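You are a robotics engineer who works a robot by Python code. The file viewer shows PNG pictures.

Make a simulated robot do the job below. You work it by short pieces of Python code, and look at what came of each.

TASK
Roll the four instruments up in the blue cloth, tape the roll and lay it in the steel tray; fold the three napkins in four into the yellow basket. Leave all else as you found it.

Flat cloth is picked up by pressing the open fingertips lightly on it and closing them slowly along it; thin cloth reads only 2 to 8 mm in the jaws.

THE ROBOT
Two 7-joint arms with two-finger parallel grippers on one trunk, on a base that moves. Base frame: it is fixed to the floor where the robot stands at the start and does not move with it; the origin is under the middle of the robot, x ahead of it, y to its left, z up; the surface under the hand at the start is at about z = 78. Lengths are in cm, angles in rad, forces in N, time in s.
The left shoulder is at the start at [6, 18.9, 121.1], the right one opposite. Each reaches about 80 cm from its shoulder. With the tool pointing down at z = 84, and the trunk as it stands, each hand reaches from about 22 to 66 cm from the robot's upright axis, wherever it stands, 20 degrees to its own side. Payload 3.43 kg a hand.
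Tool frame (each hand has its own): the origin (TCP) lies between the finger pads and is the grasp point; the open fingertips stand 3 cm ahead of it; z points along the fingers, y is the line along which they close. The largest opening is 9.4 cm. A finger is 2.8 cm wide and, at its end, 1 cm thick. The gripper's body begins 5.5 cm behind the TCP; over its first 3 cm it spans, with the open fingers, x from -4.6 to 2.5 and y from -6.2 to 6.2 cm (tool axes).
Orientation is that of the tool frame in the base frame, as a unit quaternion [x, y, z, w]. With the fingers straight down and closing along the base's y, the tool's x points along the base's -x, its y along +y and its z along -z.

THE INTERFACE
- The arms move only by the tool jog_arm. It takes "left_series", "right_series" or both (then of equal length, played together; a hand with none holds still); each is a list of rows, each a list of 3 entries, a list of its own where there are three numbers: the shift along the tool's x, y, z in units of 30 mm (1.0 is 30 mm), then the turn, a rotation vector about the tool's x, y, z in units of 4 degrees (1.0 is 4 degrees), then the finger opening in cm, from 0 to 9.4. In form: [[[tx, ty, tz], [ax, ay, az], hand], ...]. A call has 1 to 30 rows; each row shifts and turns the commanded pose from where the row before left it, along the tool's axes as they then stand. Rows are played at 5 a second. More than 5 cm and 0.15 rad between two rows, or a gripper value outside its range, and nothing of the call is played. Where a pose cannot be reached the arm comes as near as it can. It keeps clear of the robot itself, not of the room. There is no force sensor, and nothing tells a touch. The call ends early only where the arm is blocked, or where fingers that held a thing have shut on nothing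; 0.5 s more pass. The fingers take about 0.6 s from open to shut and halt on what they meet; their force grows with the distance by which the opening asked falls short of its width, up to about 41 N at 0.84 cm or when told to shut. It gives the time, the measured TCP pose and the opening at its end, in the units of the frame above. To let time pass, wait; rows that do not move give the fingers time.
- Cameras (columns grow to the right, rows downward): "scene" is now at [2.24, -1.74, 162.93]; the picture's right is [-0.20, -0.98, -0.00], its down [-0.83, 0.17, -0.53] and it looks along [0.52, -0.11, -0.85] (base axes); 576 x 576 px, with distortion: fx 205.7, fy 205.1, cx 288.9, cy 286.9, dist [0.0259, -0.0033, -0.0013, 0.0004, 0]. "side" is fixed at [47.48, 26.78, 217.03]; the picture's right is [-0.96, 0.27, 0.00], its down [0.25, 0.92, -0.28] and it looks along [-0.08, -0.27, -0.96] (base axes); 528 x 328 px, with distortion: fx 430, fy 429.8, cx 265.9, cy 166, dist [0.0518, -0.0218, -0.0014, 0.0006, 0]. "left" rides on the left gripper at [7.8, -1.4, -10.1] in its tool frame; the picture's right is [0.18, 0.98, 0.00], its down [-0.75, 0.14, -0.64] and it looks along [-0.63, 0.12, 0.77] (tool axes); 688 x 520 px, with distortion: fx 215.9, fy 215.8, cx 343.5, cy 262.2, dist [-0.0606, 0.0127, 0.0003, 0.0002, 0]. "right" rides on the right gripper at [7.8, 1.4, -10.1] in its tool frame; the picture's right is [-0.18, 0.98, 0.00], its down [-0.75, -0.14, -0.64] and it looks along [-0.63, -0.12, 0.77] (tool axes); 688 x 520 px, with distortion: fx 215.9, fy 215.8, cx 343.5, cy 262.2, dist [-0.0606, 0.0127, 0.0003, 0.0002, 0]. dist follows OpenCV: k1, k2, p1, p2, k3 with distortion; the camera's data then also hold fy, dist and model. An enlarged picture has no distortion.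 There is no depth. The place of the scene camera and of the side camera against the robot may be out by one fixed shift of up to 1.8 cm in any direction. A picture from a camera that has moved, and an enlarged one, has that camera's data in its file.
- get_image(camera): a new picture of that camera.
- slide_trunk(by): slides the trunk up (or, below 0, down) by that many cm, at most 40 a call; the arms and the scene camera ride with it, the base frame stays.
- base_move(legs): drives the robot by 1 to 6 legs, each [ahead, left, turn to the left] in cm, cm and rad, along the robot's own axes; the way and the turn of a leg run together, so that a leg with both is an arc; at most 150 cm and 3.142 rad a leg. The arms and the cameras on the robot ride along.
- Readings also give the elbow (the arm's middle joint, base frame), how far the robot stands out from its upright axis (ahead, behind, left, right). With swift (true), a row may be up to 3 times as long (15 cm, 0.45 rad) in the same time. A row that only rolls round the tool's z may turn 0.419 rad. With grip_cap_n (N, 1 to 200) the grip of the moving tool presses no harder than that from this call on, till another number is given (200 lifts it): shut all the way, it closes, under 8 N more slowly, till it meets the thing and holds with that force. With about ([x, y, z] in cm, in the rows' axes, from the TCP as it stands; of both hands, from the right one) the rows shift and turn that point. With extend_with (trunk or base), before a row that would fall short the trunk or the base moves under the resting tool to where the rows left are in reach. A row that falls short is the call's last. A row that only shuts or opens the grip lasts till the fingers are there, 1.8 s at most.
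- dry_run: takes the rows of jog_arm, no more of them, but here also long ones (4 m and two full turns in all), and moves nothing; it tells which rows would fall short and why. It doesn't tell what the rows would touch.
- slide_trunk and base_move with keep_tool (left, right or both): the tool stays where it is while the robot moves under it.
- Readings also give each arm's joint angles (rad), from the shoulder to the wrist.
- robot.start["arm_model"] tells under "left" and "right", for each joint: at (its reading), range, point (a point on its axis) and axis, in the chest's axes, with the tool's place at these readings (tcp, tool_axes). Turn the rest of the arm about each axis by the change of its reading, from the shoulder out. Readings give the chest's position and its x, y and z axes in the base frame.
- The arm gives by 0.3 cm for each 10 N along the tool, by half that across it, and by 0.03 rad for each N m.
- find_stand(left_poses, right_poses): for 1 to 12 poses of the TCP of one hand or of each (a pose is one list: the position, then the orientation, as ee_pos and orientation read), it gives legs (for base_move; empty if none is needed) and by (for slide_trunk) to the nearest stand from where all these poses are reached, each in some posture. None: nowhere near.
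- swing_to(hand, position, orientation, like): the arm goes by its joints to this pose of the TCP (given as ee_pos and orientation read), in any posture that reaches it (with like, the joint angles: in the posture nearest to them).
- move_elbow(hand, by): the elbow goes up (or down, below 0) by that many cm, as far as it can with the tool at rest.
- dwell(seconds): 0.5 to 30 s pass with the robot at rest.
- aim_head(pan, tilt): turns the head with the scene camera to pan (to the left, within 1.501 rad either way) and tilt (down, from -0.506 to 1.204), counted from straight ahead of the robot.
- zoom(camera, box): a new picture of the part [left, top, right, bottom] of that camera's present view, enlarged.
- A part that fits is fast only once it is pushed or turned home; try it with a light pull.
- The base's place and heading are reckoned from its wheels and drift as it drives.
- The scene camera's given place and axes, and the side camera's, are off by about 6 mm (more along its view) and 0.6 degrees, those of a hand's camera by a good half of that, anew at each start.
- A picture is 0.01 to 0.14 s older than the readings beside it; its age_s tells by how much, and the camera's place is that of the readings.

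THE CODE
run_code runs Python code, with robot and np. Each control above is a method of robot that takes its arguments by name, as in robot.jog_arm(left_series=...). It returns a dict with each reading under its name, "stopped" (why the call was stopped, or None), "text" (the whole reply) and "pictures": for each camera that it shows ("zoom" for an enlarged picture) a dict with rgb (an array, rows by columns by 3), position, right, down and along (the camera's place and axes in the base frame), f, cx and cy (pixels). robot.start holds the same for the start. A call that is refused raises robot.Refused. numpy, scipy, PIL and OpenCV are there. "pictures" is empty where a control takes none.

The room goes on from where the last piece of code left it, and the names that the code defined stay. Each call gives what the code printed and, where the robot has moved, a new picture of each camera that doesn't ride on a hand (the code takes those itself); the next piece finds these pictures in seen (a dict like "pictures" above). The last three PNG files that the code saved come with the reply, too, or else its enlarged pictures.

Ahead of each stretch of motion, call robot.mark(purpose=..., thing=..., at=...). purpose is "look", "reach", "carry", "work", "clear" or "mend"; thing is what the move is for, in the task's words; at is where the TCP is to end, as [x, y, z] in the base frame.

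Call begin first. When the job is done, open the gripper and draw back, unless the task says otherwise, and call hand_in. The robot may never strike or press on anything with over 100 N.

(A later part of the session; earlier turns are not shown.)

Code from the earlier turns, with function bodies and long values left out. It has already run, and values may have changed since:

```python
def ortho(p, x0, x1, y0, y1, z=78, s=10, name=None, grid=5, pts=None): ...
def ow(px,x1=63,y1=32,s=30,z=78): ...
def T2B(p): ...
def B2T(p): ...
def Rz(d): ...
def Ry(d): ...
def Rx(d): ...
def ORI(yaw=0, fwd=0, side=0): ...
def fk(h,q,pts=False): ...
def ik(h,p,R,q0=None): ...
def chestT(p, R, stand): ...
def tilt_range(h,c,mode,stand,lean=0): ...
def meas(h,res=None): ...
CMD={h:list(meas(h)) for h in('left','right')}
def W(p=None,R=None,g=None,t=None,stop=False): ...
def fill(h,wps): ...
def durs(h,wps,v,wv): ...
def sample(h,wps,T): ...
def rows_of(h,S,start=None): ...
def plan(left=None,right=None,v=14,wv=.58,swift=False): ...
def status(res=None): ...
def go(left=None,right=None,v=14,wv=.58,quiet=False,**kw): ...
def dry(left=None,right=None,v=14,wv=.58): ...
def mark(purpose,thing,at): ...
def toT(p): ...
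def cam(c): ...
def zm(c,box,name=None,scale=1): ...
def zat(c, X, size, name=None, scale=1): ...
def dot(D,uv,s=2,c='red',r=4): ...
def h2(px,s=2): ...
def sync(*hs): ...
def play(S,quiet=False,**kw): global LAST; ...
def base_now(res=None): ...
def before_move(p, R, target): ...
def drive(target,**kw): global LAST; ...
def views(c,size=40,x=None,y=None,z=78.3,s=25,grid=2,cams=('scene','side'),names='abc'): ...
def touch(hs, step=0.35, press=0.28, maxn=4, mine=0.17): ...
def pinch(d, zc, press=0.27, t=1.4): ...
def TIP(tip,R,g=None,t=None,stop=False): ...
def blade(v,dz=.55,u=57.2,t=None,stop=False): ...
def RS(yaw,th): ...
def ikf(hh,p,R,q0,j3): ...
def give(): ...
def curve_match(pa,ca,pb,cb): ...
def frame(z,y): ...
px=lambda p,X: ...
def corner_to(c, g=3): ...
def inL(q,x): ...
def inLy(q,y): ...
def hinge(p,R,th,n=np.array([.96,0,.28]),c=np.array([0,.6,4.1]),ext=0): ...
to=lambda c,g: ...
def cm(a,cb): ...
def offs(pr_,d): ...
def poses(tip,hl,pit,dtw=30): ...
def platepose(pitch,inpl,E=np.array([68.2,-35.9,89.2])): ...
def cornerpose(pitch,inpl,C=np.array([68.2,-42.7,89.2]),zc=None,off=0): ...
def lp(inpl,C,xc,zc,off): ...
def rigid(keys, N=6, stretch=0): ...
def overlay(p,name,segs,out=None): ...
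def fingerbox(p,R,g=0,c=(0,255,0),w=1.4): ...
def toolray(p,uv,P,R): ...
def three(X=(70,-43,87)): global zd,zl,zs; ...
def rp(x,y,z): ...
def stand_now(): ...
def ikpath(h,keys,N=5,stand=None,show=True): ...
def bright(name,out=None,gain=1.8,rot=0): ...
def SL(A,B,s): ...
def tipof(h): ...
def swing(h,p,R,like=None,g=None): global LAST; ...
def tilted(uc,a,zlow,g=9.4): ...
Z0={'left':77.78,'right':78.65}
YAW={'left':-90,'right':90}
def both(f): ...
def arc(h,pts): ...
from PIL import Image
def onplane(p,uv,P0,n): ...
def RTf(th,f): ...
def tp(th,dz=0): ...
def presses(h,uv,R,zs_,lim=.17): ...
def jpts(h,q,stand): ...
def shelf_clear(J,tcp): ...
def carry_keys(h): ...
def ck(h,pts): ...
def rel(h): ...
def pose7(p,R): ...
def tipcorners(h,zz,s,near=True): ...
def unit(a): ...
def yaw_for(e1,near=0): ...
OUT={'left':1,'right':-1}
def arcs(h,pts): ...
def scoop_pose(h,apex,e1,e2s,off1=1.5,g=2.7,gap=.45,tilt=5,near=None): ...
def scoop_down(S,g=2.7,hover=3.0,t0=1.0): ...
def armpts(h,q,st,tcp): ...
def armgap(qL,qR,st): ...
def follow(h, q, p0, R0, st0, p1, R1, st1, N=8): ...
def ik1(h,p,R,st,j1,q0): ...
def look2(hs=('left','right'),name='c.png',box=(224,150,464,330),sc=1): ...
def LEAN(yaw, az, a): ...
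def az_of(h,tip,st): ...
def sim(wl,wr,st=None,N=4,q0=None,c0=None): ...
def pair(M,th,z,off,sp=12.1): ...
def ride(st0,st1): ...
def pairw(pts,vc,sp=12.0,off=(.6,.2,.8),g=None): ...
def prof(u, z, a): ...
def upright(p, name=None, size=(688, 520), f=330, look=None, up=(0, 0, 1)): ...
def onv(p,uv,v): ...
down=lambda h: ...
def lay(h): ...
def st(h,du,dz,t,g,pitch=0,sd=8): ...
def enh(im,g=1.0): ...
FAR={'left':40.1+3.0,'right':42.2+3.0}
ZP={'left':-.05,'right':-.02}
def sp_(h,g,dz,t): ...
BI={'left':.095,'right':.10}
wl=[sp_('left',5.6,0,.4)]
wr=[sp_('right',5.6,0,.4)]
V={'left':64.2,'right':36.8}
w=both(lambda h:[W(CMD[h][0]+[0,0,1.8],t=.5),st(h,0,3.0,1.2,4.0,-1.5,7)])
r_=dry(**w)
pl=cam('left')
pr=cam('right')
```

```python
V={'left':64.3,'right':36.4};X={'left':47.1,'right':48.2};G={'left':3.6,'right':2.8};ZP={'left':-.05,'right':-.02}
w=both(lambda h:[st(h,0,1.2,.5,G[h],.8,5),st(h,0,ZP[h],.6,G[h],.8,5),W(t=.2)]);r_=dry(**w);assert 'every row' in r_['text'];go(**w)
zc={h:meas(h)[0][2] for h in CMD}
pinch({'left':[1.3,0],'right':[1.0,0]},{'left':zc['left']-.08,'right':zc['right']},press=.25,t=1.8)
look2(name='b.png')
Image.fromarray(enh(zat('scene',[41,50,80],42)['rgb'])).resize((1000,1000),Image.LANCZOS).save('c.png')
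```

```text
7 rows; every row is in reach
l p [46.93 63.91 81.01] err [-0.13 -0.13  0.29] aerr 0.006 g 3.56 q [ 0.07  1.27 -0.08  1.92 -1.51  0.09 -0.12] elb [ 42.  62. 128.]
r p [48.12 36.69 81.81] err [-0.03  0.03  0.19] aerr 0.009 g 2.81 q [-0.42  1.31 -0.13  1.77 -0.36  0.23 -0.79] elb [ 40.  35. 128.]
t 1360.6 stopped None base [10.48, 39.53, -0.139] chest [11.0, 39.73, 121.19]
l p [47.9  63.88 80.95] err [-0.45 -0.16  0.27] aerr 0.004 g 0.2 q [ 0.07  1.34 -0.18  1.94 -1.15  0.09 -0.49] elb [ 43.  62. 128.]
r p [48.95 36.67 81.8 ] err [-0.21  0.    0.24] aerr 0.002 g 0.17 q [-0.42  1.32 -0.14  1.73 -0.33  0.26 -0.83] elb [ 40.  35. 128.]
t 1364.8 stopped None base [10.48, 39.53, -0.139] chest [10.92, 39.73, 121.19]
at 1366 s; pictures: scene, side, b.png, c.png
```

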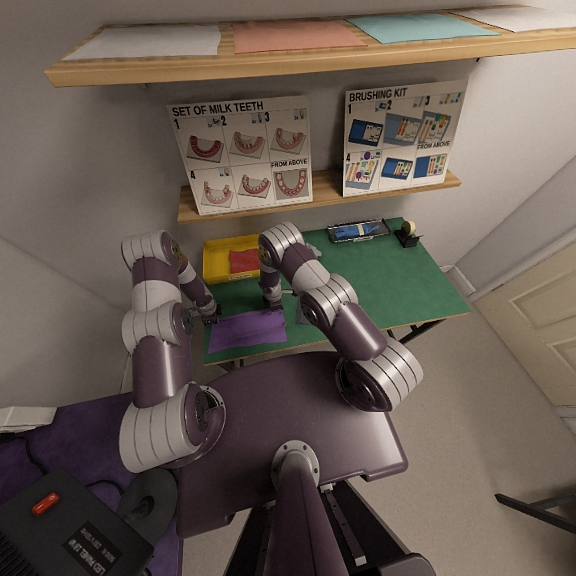

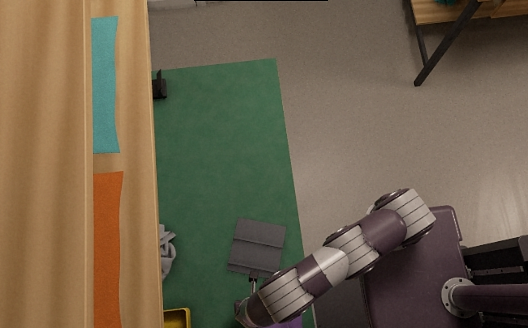

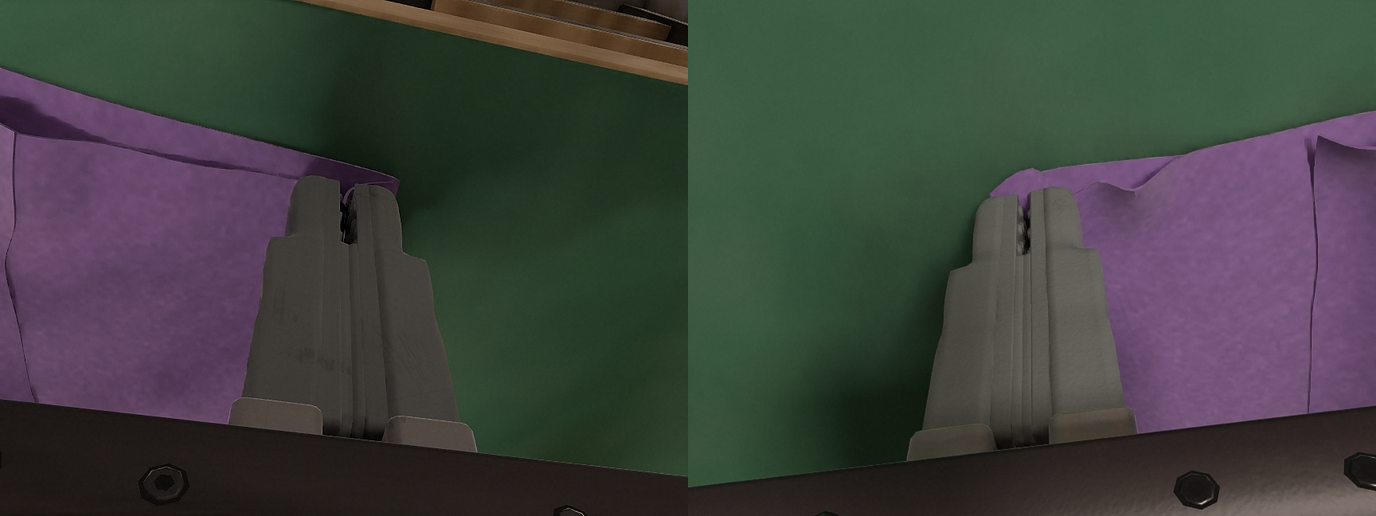

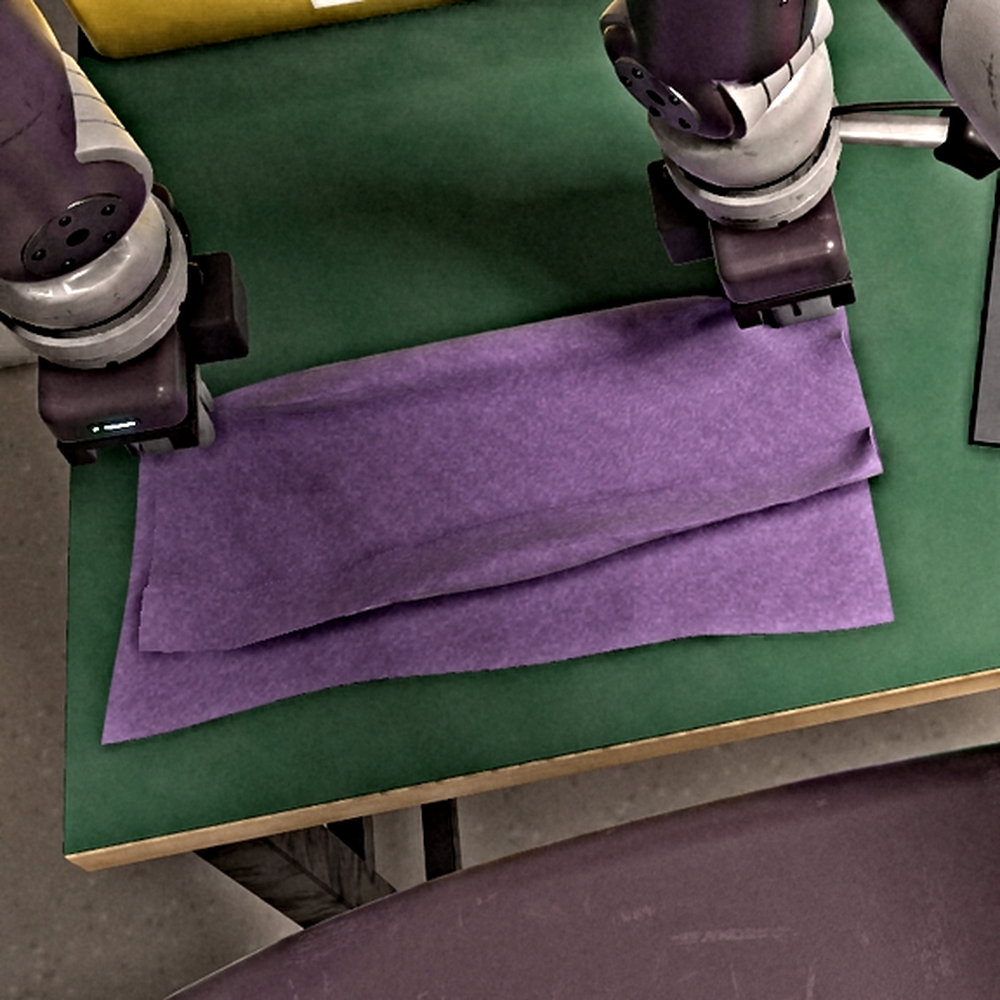

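```python
V={'left':64.2,'right':36.5};DU={'left':0,'right':.9}
w=both(lambda h:arcs(h,[(47.5,4,1,9,.8),(45,11,4,11,.8),(44,18,6,11,1.0)]));r_=dry(**w);assert 'every row' in r_['text'];go(**w)
look2(name='b.png',box=(224,90,464,270))
Image.fromarray(enh(zat('scene',[43,50,86],42)['rgb'])).resize((1000,1000),Image.LANCZOS).save('c.png')
```

```text
13 rows; every row is in reach
l p [43.53 63.53 98.8 ] err [-0.15 -0.1   0.09] aerr 0.005 g 0.2 q [-0.    0.72 -0.18  2.41 -1.18  0.21 -0.41] elb [ 33.  60. 145.]
r p [44.53 37.05 99.61] err [-0.06 -0.02  0.03] aerr 0.005 g 0.17 q [-0.55  0.76 -0.13  2.13 -0.53  0.45 -0.54] elb [ 31.  34. 144.]
t 1368.7 stopped None base [10.48, 39.53, -0.139] chest [11.02, 39.76, 121.17]
at 1370 s; pictures: scene, side, b.png, c.png
```

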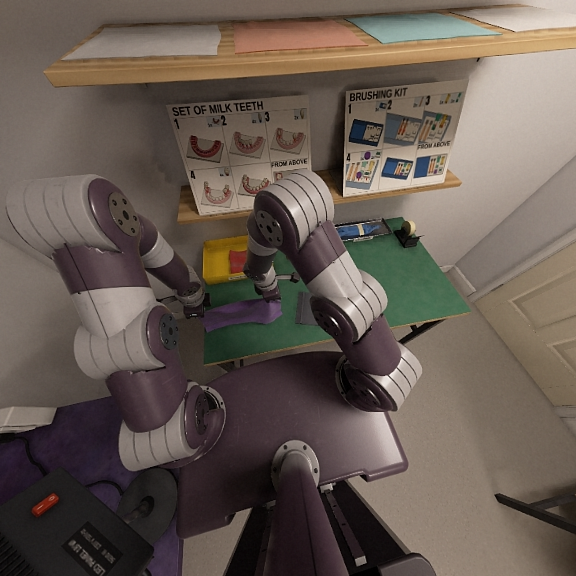

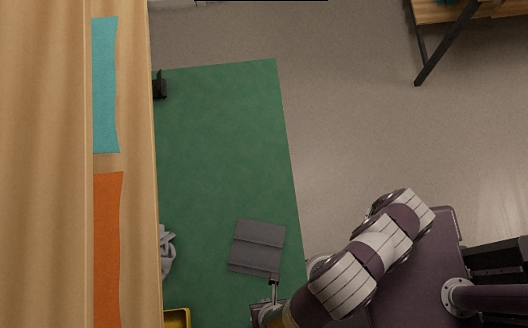

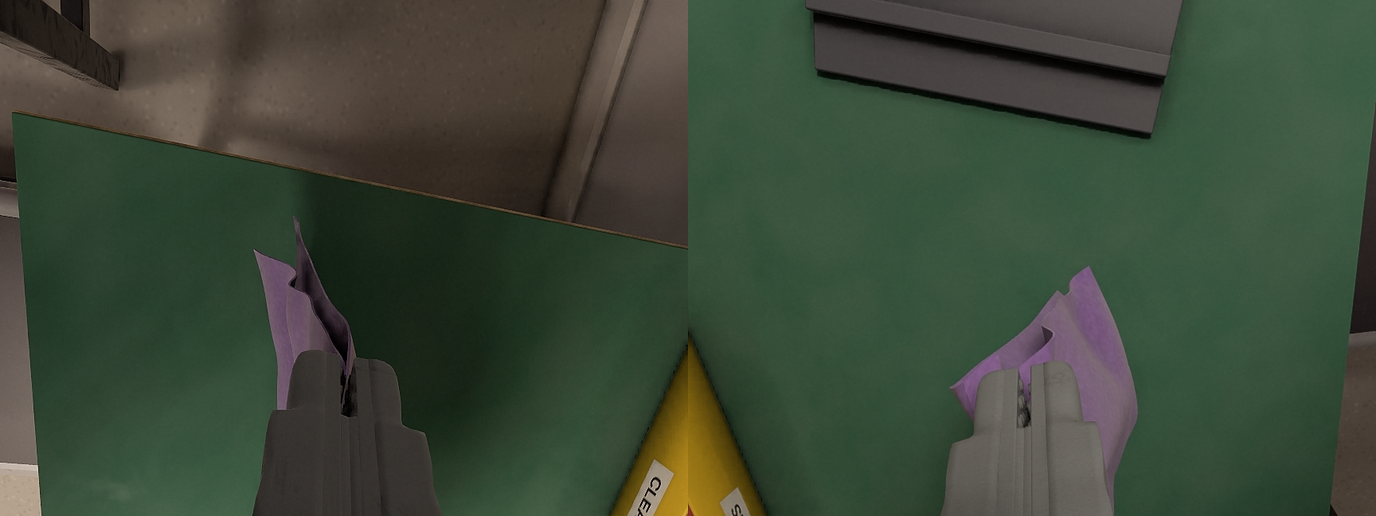

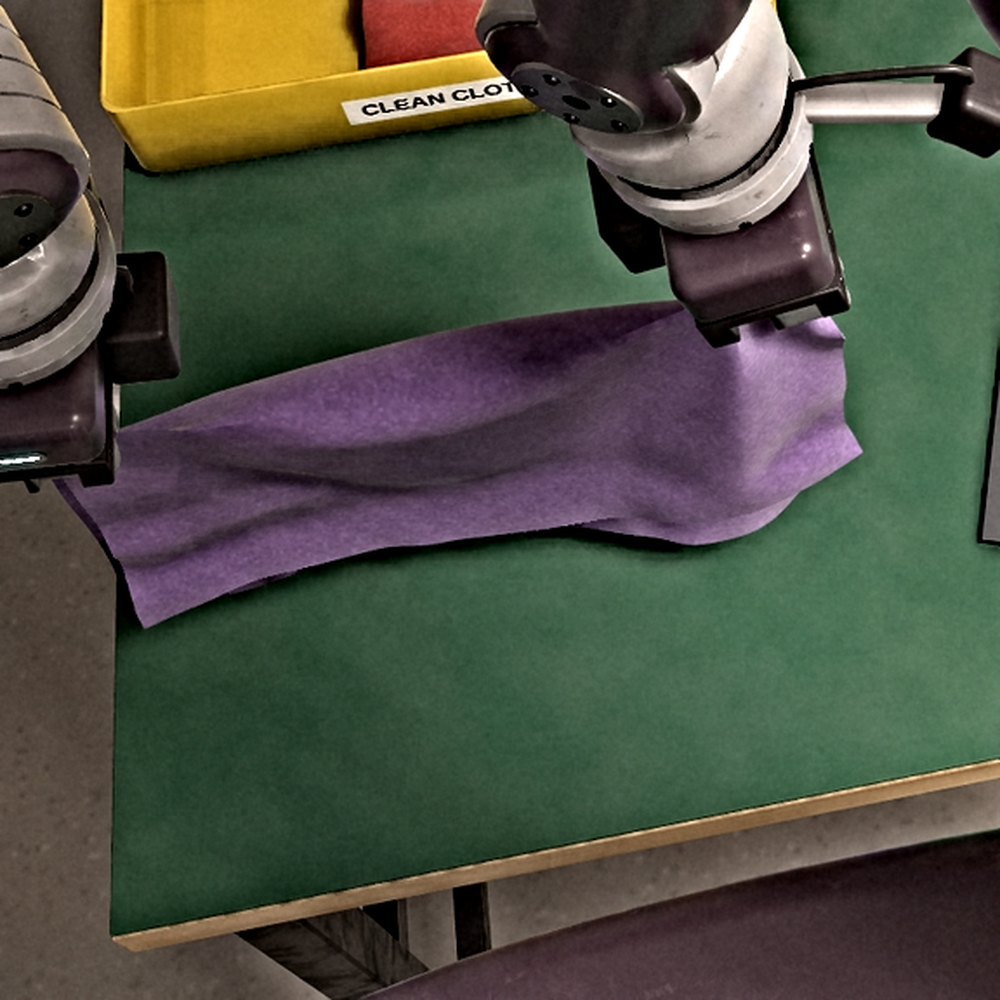

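```python
V={'left':64.2,'right':35.5};DU={'left':0,'right':.7}
dp=[(39.5,19,4,11,.8),(36.5,18.6,2,11,.6),(36.8,17.4,0,11,.4),(40,15,-3,11,.6),(45,10.5,-7,10,.6),(50,5.6,-12,8,.6),(53.8,1.3,-15,6,.8)]
w=both(lambda h:arcs(h,dp));sim(w['left'],w['right']);r_=dry(**w);assert 'every row' in r_['text'];go(**w)
pl=cam('left');pr=cam('right')
Image.fromarray(np.hstack([enh(ortho(pl,33,59,48,72,z=78.05,s=28,grid=2),.5),enh(ortho(pr,33,59,30,54,z=78.9,s=28,grid=2),.5)])).save('b.png')
Image.fromarray(enh(zat('scene',[45,50,80],42)['rgb'])).resize((1000,1000),Image.LANCZOS).save('c.png')
```

```text
L [ 0.01  0.65 -0.15  2.51 -1.29  0.2  -0.31] 0.0 R [-0.58  0.68 -0.11  2.25 -0.5   0.42 -0.53] 0.0 gap 10.6 shelf [np.float64(34.9), np.float64(34.2)]
L [ 0.01  0.57 -0.01  2.53 -1.46  0.19 -0.13] 0.0 R [-0.62  0.65 -0.09  2.32 -0.48  0.39 -0.5 ] 0.0 gap 10.6 shelf [np.float64(37.5), np.float64(36.8)]
L [ 0.01  0.65 -0.05  2.5  -1.34  0.2  -0.24] 0.0 R [-0.6   0.7  -0.09  2.28 -0.42  0.4  -0.58] 0.0 gap 10.6 shelf [np.float64(36.8), np.float64(36.1)]
L [ 0.01  0.82 -0.15  2.37 -0.89  0.25 -0.69] 0.0 R [-0.53  0.84 -0.11  2.12 -0.31  0.46 -0.75] 0.0 gap 10.6 shelf [np.float64(32.5), np.float64(31.9)]
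L [ 0.02  1.05 -0.2   2.08 -0.5   0.38 -1.1 ] 0.0 R [-0.44  1.06 -0.15  1.85 -0.19  0.57 -0.95] 0.0 gap 11.4 shelf [np.float64(25.7), np.float64(25.0)]
L [ 0.03  1.31 -0.25  1.7  -0.26  0.6  -1.36] 0.0 R [-0.36  1.33 -0.2   1.48 -0.08  0.78 -1.13] 0.0 gap 13.1 shelf [np.float64(19.0), np.float64(18.2)]
L [ 0.05  1.56 -0.29  1.33 -0.16  0.81 -1.48] 0.0 R [-0.31  1.55 -0.22  1.14 -0.02  0.92 -1.23] 0.6 gap 15.0 shelf [np.float64(15.8), np.float64(15.4)]
22 rows; every row is in reach
l p [54.42 63.76 82.02] err [-0.15 -0.14  0.06] aerr 0.009 g 0.2 q [ 0.04  1.48 -0.2   1.35 -0.15  0.77 -1.48] elb [ 43.  61. 124.]
r p [55.2  35.86 82.93] err [-0.08  0.05  0.1 ] aerr 0.004 g 0.17 q [-0.32  1.58 -0.27  1.18 -0.02  0.94 -1.22] elb [ 42.  32. 122.]
t 1375.4 stopped None base [10.48, 39.53, -0.139] chest [11.14, 39.73, 121.19]
at 1375 s; pictures: scene, side, b.png, c.png
```

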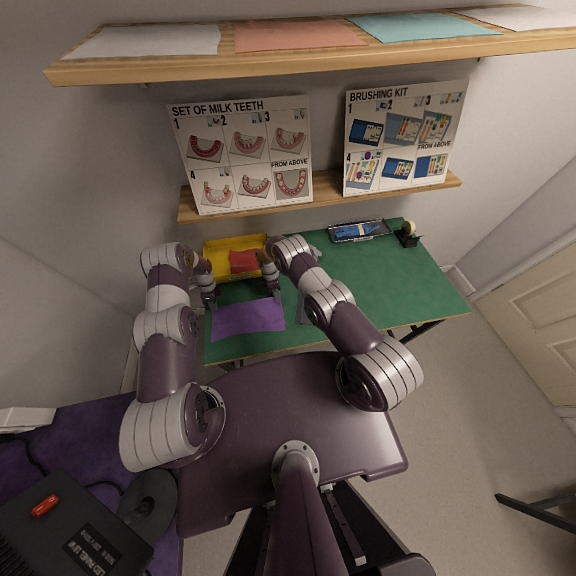

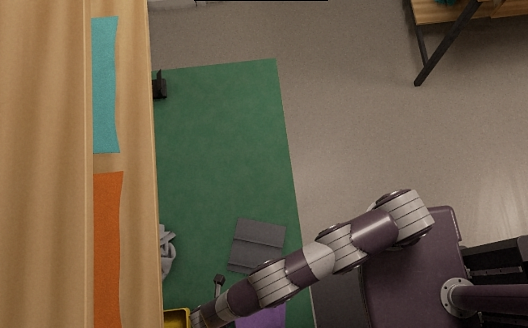

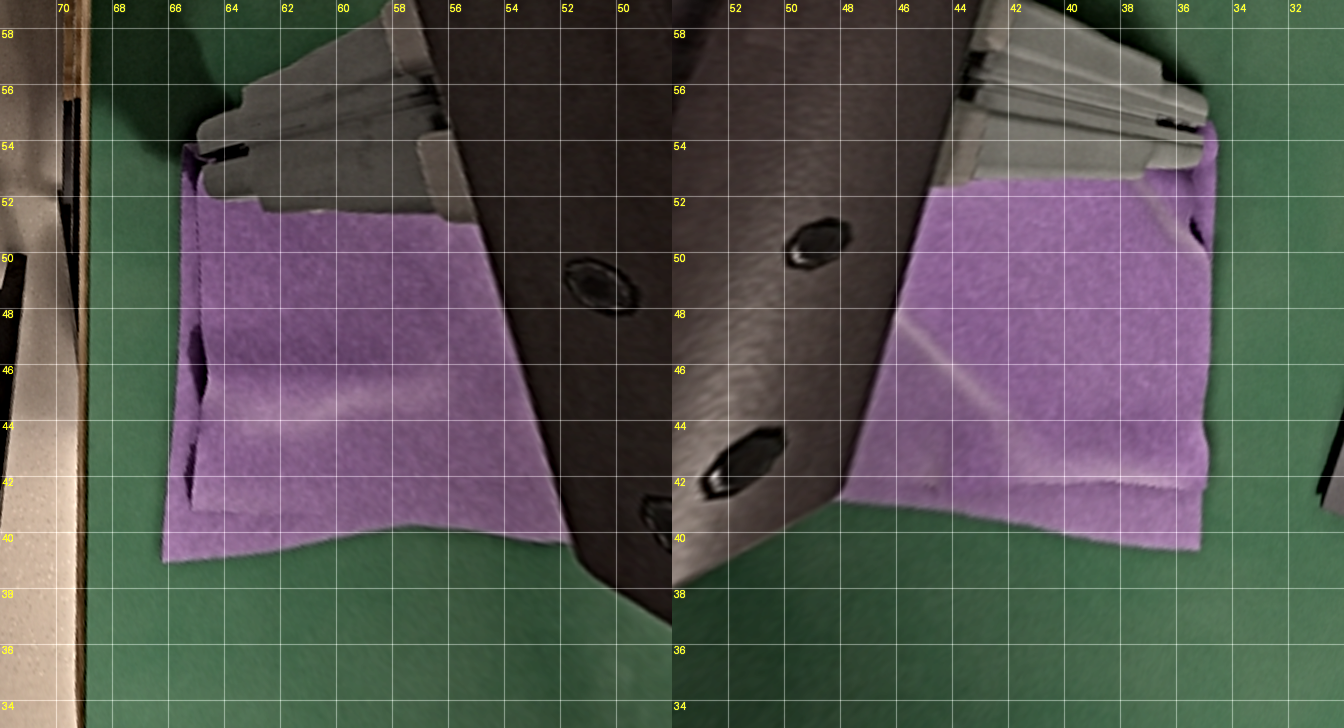

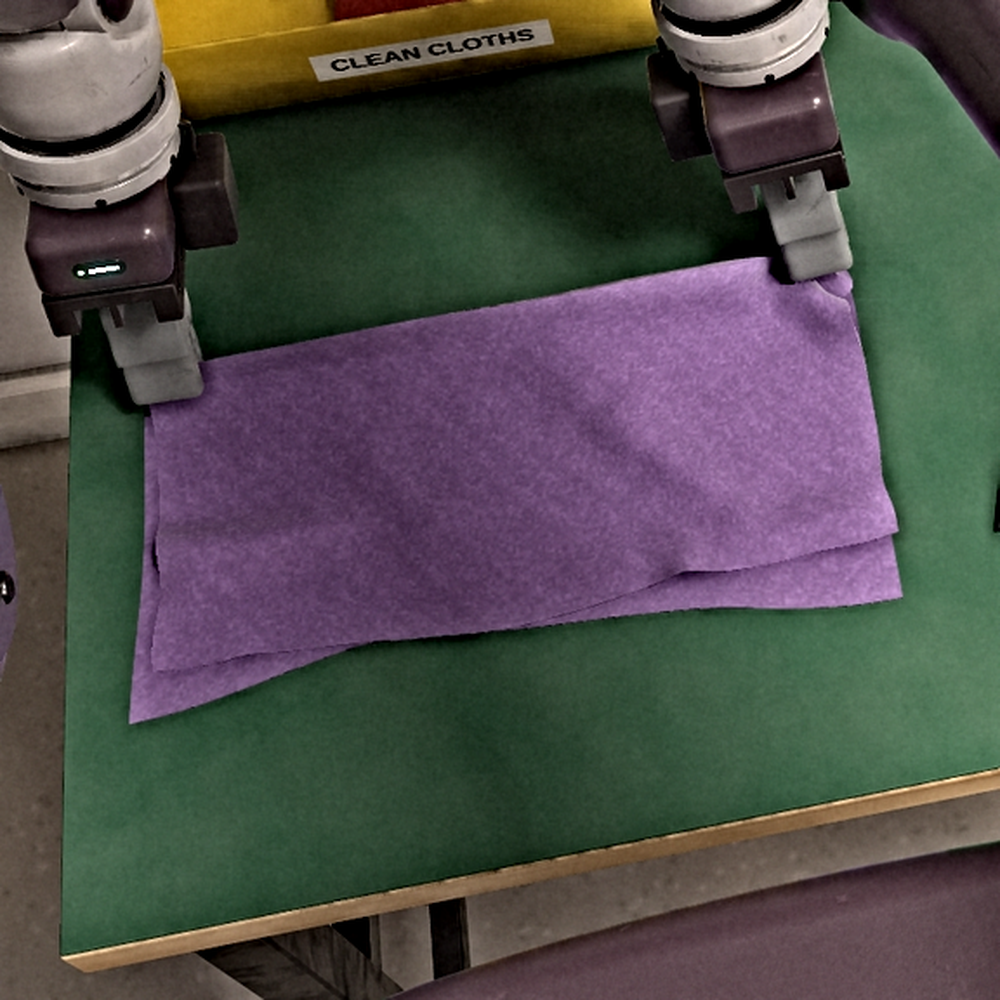

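```python
mark('clear','purple napkin',[53,58,89])
def rel(h):
    a=arcs(h,[(54.6,1.0,-15,6,.5),(56.0,1.1,-14,6,.6),(56.0,4,-10,6,.5)])
    for x in a: x['g']=1.8
    return a
w=both(rel)
w['left'].append(TIP([52,55,86],ORI(-60,0,0),4.5,t=1.2));w['right'].append(TIP([57,37,86.8],ORI(120,0,0),4.5,t=1.2))
r_=dry(**w);assert 'every row' in r_['text'];go(**w)
pl=cam('left');pr=cam('right');ps=cam('scene')
Image.fromarray(np.hstack([enh(ortho(pl,35,60,32,70,z=78.05,s=18,grid=2),.5),enh(ortho(pr,35,60,32,70,z=78.9,s=18,grid=2),.5)])).save('b.png')
mark('reach','purple napkin',[47.5,50.5,81])
drive((7.9,21.7,np.radians(36)))
for h in CMD: CMD[h][2]=4.5
wl=[TIP([41.6,50.7,83.5],ORI(0,2),4.5,t=1.6)];wr=[TIP([54.2,50.5,84.3],ORI(179.9,-2),4.5,t=1.6)]
sim(wl,wr);r_=dry(left=wl,right=wr)
```

```text
15 rows; right hand would fall short: row 3, 4, 5 (row 3: joint 6 at its end (1 is at the shoulder); short by 0.6 cm and 0.0 rad; another posture of the arm reaches the last pose; with extend_with the robot looks for a place from which the rows are in reach)
Traceback (most recent call last):
  File "code435", line 8, in <module>
    r_=dry(**w);assert 'every row' in r_['text'];go(**w)
                       ^^^^^^^^^^^^^^^^^^^^^^^^^
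AssertionError
at 1375 s; pictures: scene, side
```

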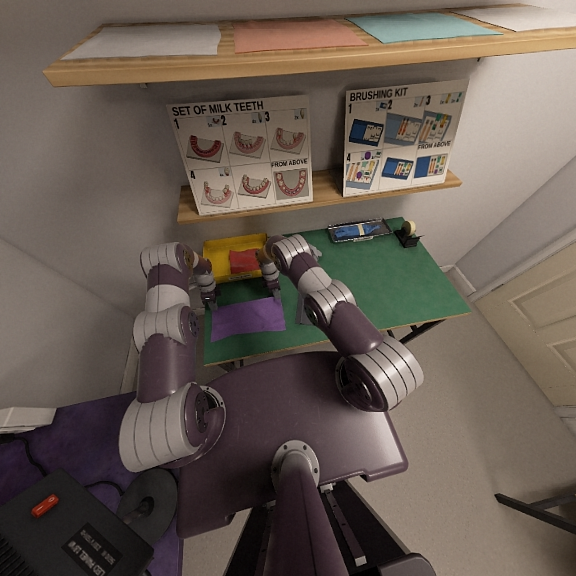

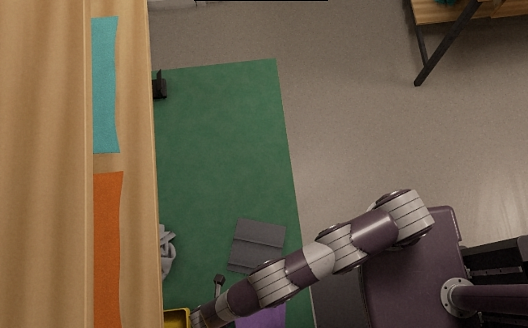

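```python
def rel(h):
    a=arcs(h,[(54.6,1.0,-11,6,.5),(56.0,1.1,-7,6,.6),(56.0,4,-3,6,.5)])
    for x in a: x['g']=1.8
    return a
w=both(rel)
w['left'].append(TIP([52,55,86],ORI(-60,0,0),4.5,t=1.2));w['right'].append(TIP([57,37,86.8],ORI(120,0,0),4.5,t=1.2))
r_=dry(**w);assert 'every row' in r_['text'];go(**w)
pl=cam('left');pr=cam('right');ps=cam('scene')
Image.fromarray(np.hstack([enh(ortho(pl,35,60,32,70,z=78.05,s=18,grid=2),.5),enh(ortho(pr,35,60,32,70,z=78.9,s=18,grid=2),.5)])).save('b.png')
mark('reach','purple napkin',[47.5,50.5,81])
drive((7.9,21.7,np.radians(36)))
for h in CMD: CMD[h][2]=4.5
wl=[TIP([41.6,50.7,83.5],ORI(0,2),4.5,t=1.6)];wr=[TIP([54.2,50.5,84.3],ORI(179.9,-2),4.5,t=1.6)]
sim(wl,wr);r_=dry(left=wl,right=wr)
```

```text
15 rows; every row is in reach
l p [51.85 54.87 89.12] err [-0.15 -0.13  0.12] aerr 0.004 g 4.46 q [-0.12  1.08 -0.09  1.84 -0.    0.3  -0.93] elb [ 40.  56. 134.]
r p [56.94 36.96 89.85] err [-0.06 -0.04  0.05] aerr 0.005 g 4.46 q [-0.32  1.25 -0.22  1.55 -0.01  0.56 -1.76] elb [ 40.  32. 132.]
t 1379.2 stopped None base [10.48, 39.53, -0.139] chest [11.1, 39.69, 121.18]
base now [ 8.449 21.475  0.622] None
l p [37.92 60.09 89.13] err [0. 0. 0.] aerr 0.000 g 4.46 q [-0.12  1.08 -0.09  1.84 -0.    0.31 -0.92] elb [ 28.  54. 134.]
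r p [52.38 48.43 89.88] err [0. 0. 0.] aerr 0.000 g 4.46 q [-0.32  1.25 -0.22  1.55 -0.01  0.56 -1.76] elb [ 42.  34. 132.]
t 1381.5 stopped None base [11.32, 20.11, 0.484] chest [11.19, 20.43, 121.17]
L [-0.36  1.14 -0.06  1.82  0.04  0.21 -0.31] 0.0 R [-0.3   1.42 -0.25  1.3   0.05  0.7  -2.25] 0.0 gap 3.9 shelf [np.float64(32.9), np.float64(18.7)]
8 rows; every row is in reach
at 1381 s; pictures: scene, side, b.png
```

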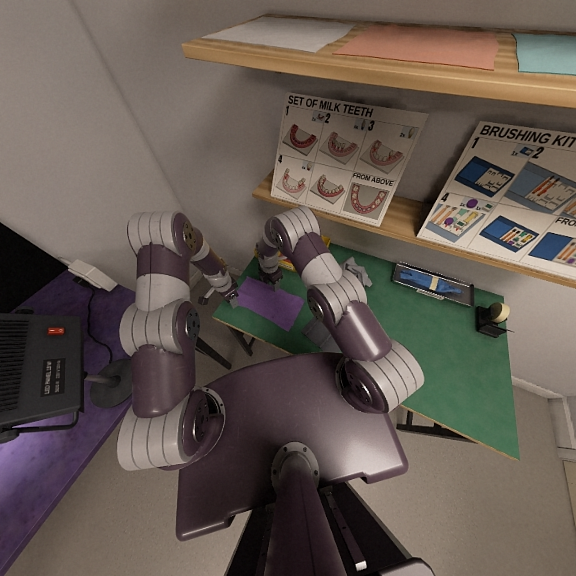

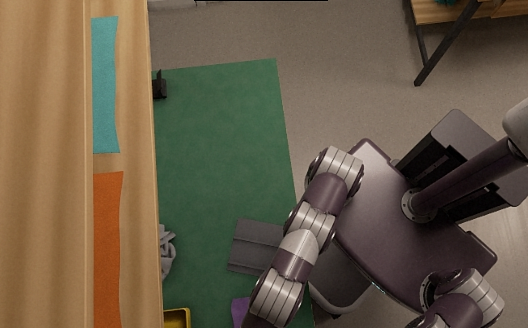

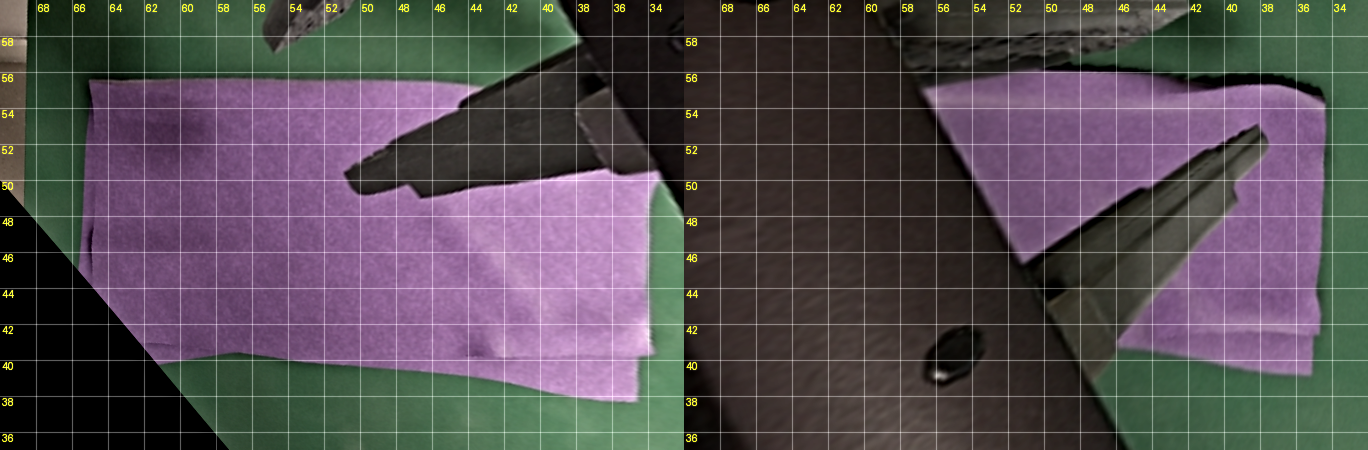

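```python
go(left=wl,right=wr)
pl=cam('left');pr=cam('right')
Image.fromarray(enh(ortho(pl,34,60,30,72,z=78.0,s=28,grid=2),.6)).save('a.png');Image.fromarray(enh(ortho(pr,34,60,30,72,z=78.9,s=28,grid=2),.6)).save('b.png')
Image.fromarray(enh(zat('left',[41,50.5,78],14)['rgb'])).save('c.png')
```

```text
l p [41.46 50.61 86.49] err [-0.04 -0.09 -0.01] aerr 0.005 g 4.46 q [-0.36  1.12 -0.04  1.82  0.02  0.2  -0.27] elb [ 31.  48. 133.]
r p [54.26 50.44 87.27] err [-0.04 -0.06 -0.03] aerr 0.004 g 4.46 q [-0.3   1.4  -0.23  1.31  0.04  0.68 -2.26] elb [ 43.  35. 127.]
t 1383.6 stopped None base [11.31, 20.11, 0.482] chest [11.21, 20.35, 121.18]
at 1384 s; pictures: scene, side, a.png, b.png, c.png
```

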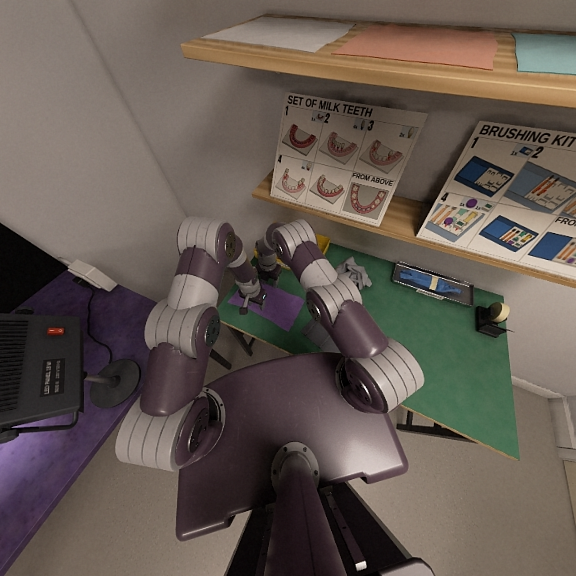

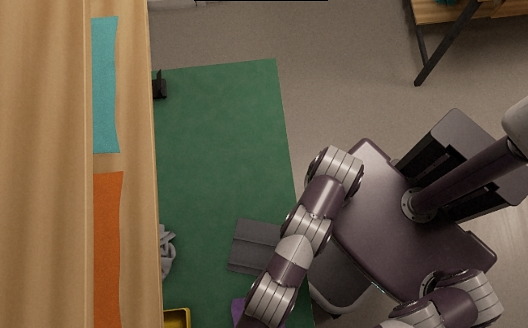

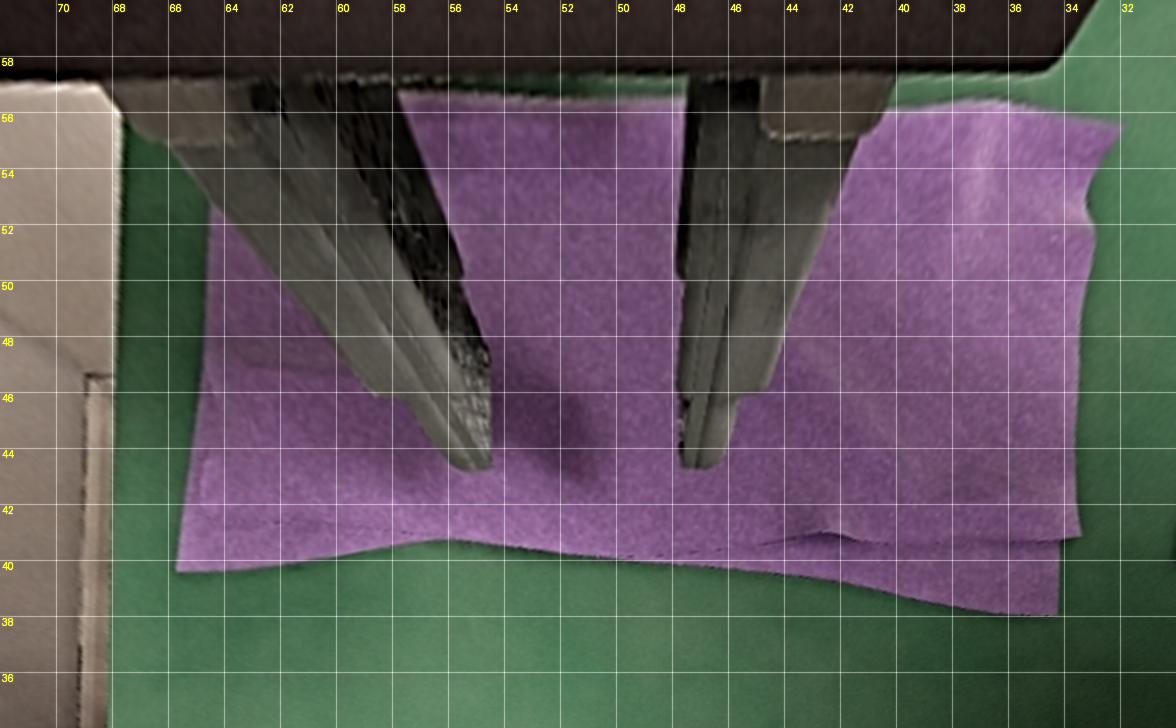

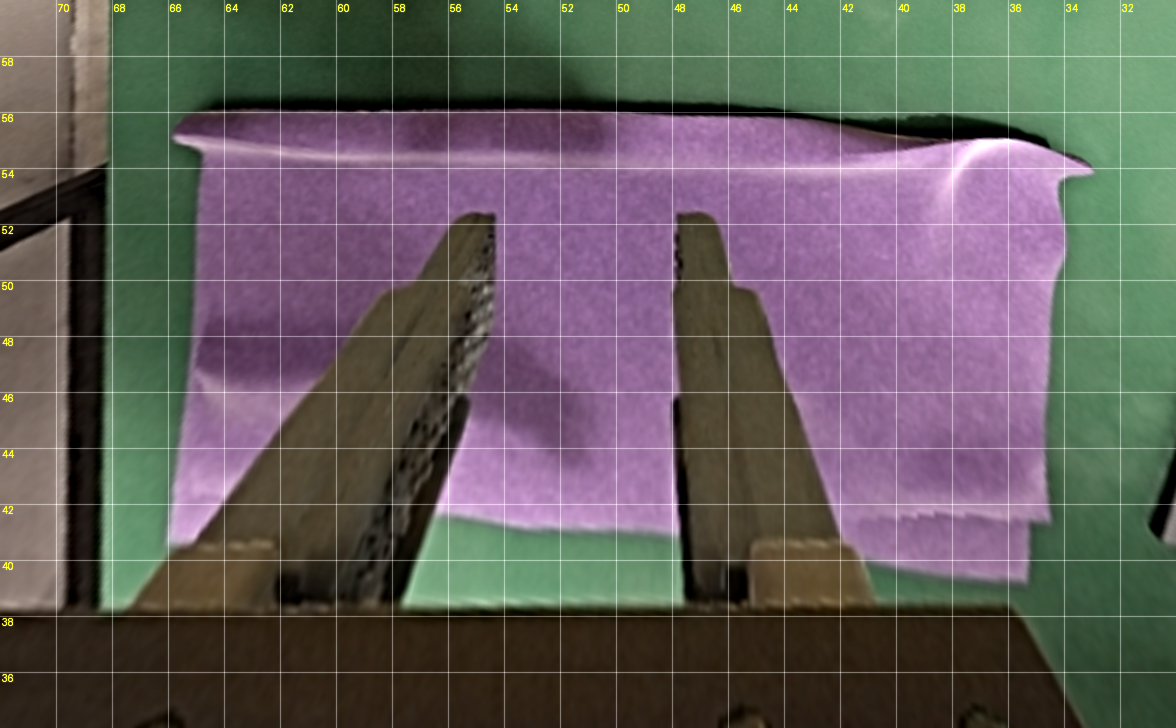

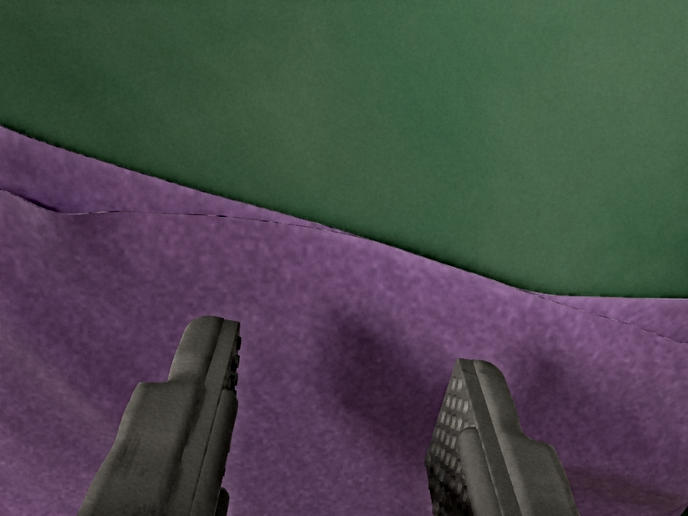

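```python
RR=ORI(182,-2);RL=ORI(2,4)
wr=[TIP([53.0,49.45,Z0['right']+1.8],RR,4.5,t=.8),TIP([53.0,49.45,Z0['right']+.1],RR,t=.7),W(t=.2)]
wl=[TIP([39.9,49.7,Z0['left']+3.0],RL,5.0,t=.8),TIP([39.9,49.7,Z0['left']+1.6],RL,t=.7),W(t=.2)]
r_=dry(left=wl,right=wr);assert 'every row' in r_['text'];go(left=wl,right=wr)
zr=touch(['right'],step=.2,maxn=4,mine=.18)
go(right=[W(np.r_[CMD['right'][0][:2]+[1.6,.05],zr['right']-.25],t=1.0),W(t=.2)])
pl=cam('left');pr=cam('right')
Image.fromarray(enh(ortho(pl,35,47,40,60,z=77.95,s=50,grid=1),.6)).save('a.png');Image.fromarray(enh(ortho(pr,44,60,30,72,z=78.9,s=28,grid=2),.6)).save('b.png')
```

```text
9 rows; every row is in reach
l p [39.71 49.62 82.36] err [ 0.02 -0.08 -0.01] aerr 0.004 g 5.08 q [-0.37  1.17  0.06  1.79  0.28  0.05 -0.49] elb [ 32.  48. 129.]
r p [53.14 49.39 81.87] err [ 0.03 -0.06  0.12] aerr 0.002 g 4.46 q [-0.31  1.49 -0.19  1.27  0.05  0.59 -2.3 ] elb [ 43.  35. 123.]
t 1385.6 stopped None base [11.31, 20.11, 0.482] chest [11.18, 20.32, 121.19]
touch {'right': 81.86} {'right': 0.31}
l p [39.68 49.62 82.4 ] err [-0.01 -0.08  0.03] aerr 0.004 g 5.08 q [-0.37  1.17  0.06  1.79  0.28  0.05 -0.5 ] elb [ 32.  48. 129.]
r p [54.53 49.5  81.88] err [-0.17 -0.    0.27] aerr 0.005 g 4.46 q [-0.28  1.52 -0.2   1.2   0.05  0.64 -2.32] elb [ 44.  35. 122.]
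t 1387.4 stopped None base [11.31, 20.12, 0.482] chest [11.07, 20.28, 121.19]
at 1388 s; pictures: scene, side, a.png, b.png
```

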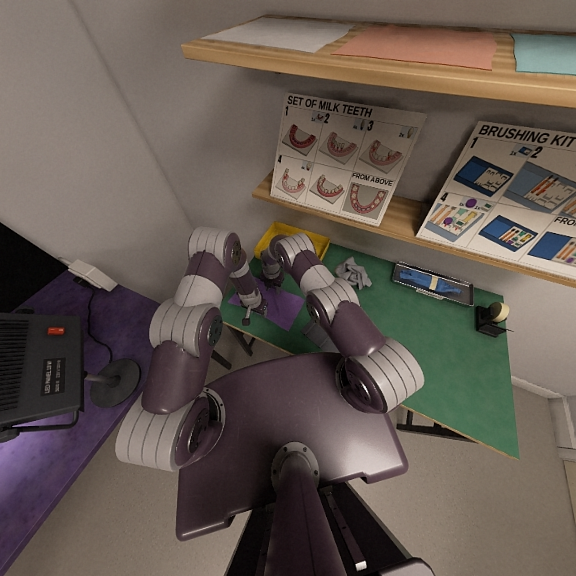

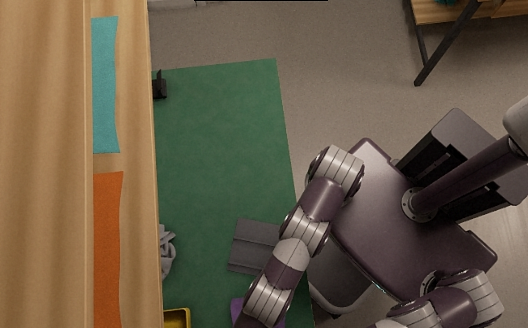

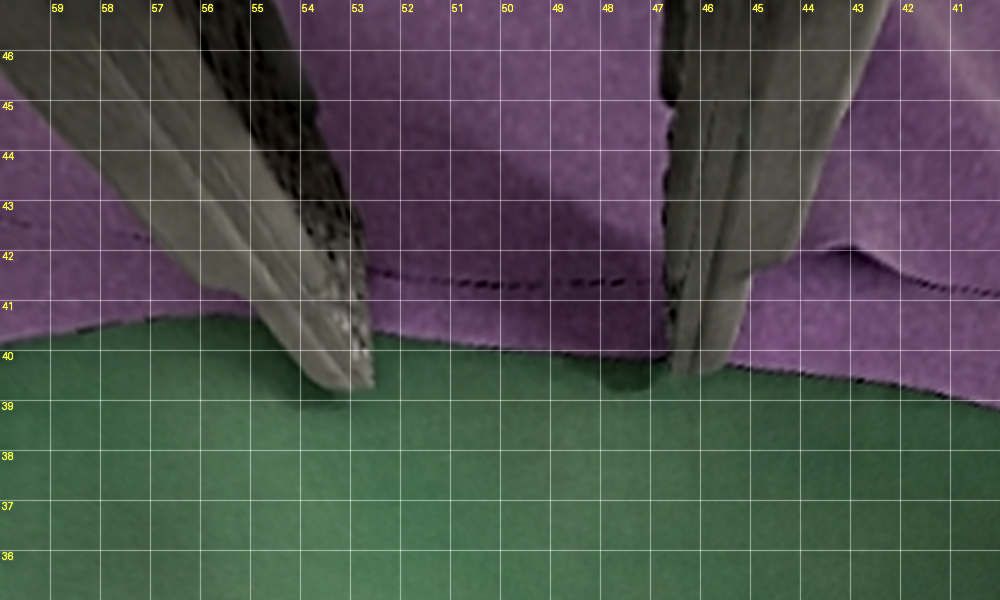

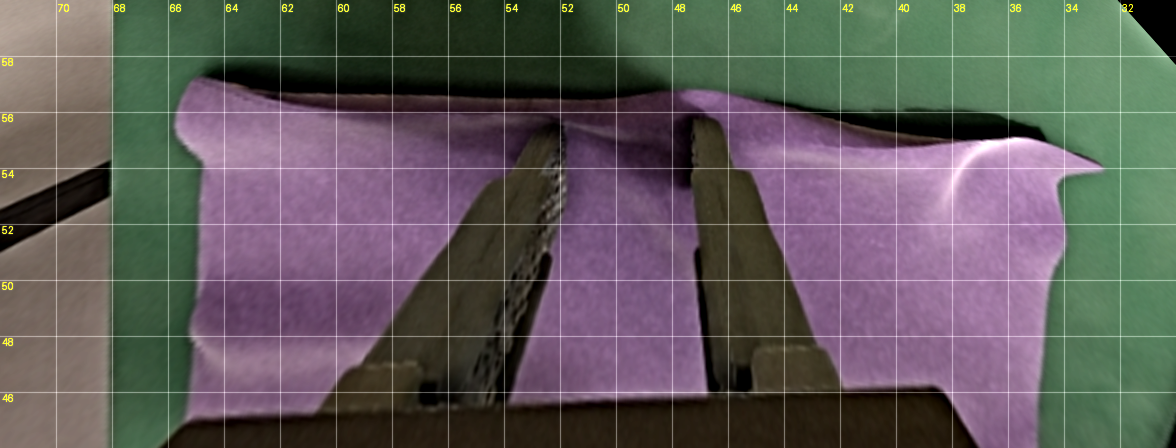

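```python
RL=LEAN(5,5,4)
wl=[TIP([41.3,49.75,Z0['left']+1.0],RL,5.0,t=.5),TIP([41.3,49.75,Z0['left']+.05],RL,t=.6),W(t=.2)]
r_=dry(left=wl);assert 'every row' in r_['text'];go(left=wl)
zl=touch(['left'],step=.2,maxn=4,mine=.2)
Image.fromarray(enh(zat('left',[41,49.7,78],10)['rgb'])).save('a.png')
zc={'left':zl['left'],'right':zr['right']}
try: pinch({'left':[0,0],'right':[0,0]},zc,press=.3,t=2.2)
except RuntimeError: pass
for h in CMD: CMD[h][2]=0
look2(name='b.png')
pl=cam('left');pr=cam('right')
Image.fromarray(np.vstack([enh(ortho(pl,35,49,30,72,z=77.95,s=28,grid=2),.6),enh(ortho(pr,46,60,30,72,z=78.9,s=28,grid=2),.6)])).save('c.png')
```

```text
7 rows; every row is in reach
l p [41.08 49.64 80.9 ] err [-0.01 -0.09  0.08] aerr 0.004 g 4.98 q [-0.38  1.26  0.    1.74  0.16  0.07 -0.31] elb [ 32.  48. 128.]
r p [54.54 49.5  81.88] err [-0.16 -0.    0.27] aerr 0.004 g 4.46 q [-0.28  1.52 -0.2   1.2   0.05  0.64 -2.32] elb [ 44.  35. 122.]
t 1389.3 stopped None base [11.31, 20.11, 0.482] chest [11.06, 20.28, 121.19]
touch {'left': 80.88} {'left': 0.26}
STOPPED rows 0 15 stopped in row 12 (left hand): the held thing left the tool; the commanded pose is now the measured one []
l p [41.36 49.69 80.91] err [ 0.27 -0.05  0.33] aerr 0.007 g 0.43 q [-0.38  1.25  0.    1.73  0.17  0.09 -0.32] elb [ 32.  48. 128.]
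r p [54.71 49.44 81.9 ] err [ 0.01 -0.06  0.34] aerr 0.005 g 0.43 q [-0.28  1.52 -0.2   1.2   0.04  0.65 -2.31] elb [ 44.  35. 122.]
t 1399.9 stopped stopped in row 12 (left hand): the held thing left the tool; the commanded pose is now the measured one base [11.31, 20.12, 0.482] chest [11.17, 20.29, 121.15]
at 1400 s; pictures: scene, side, a.png, b.png, c.png
```

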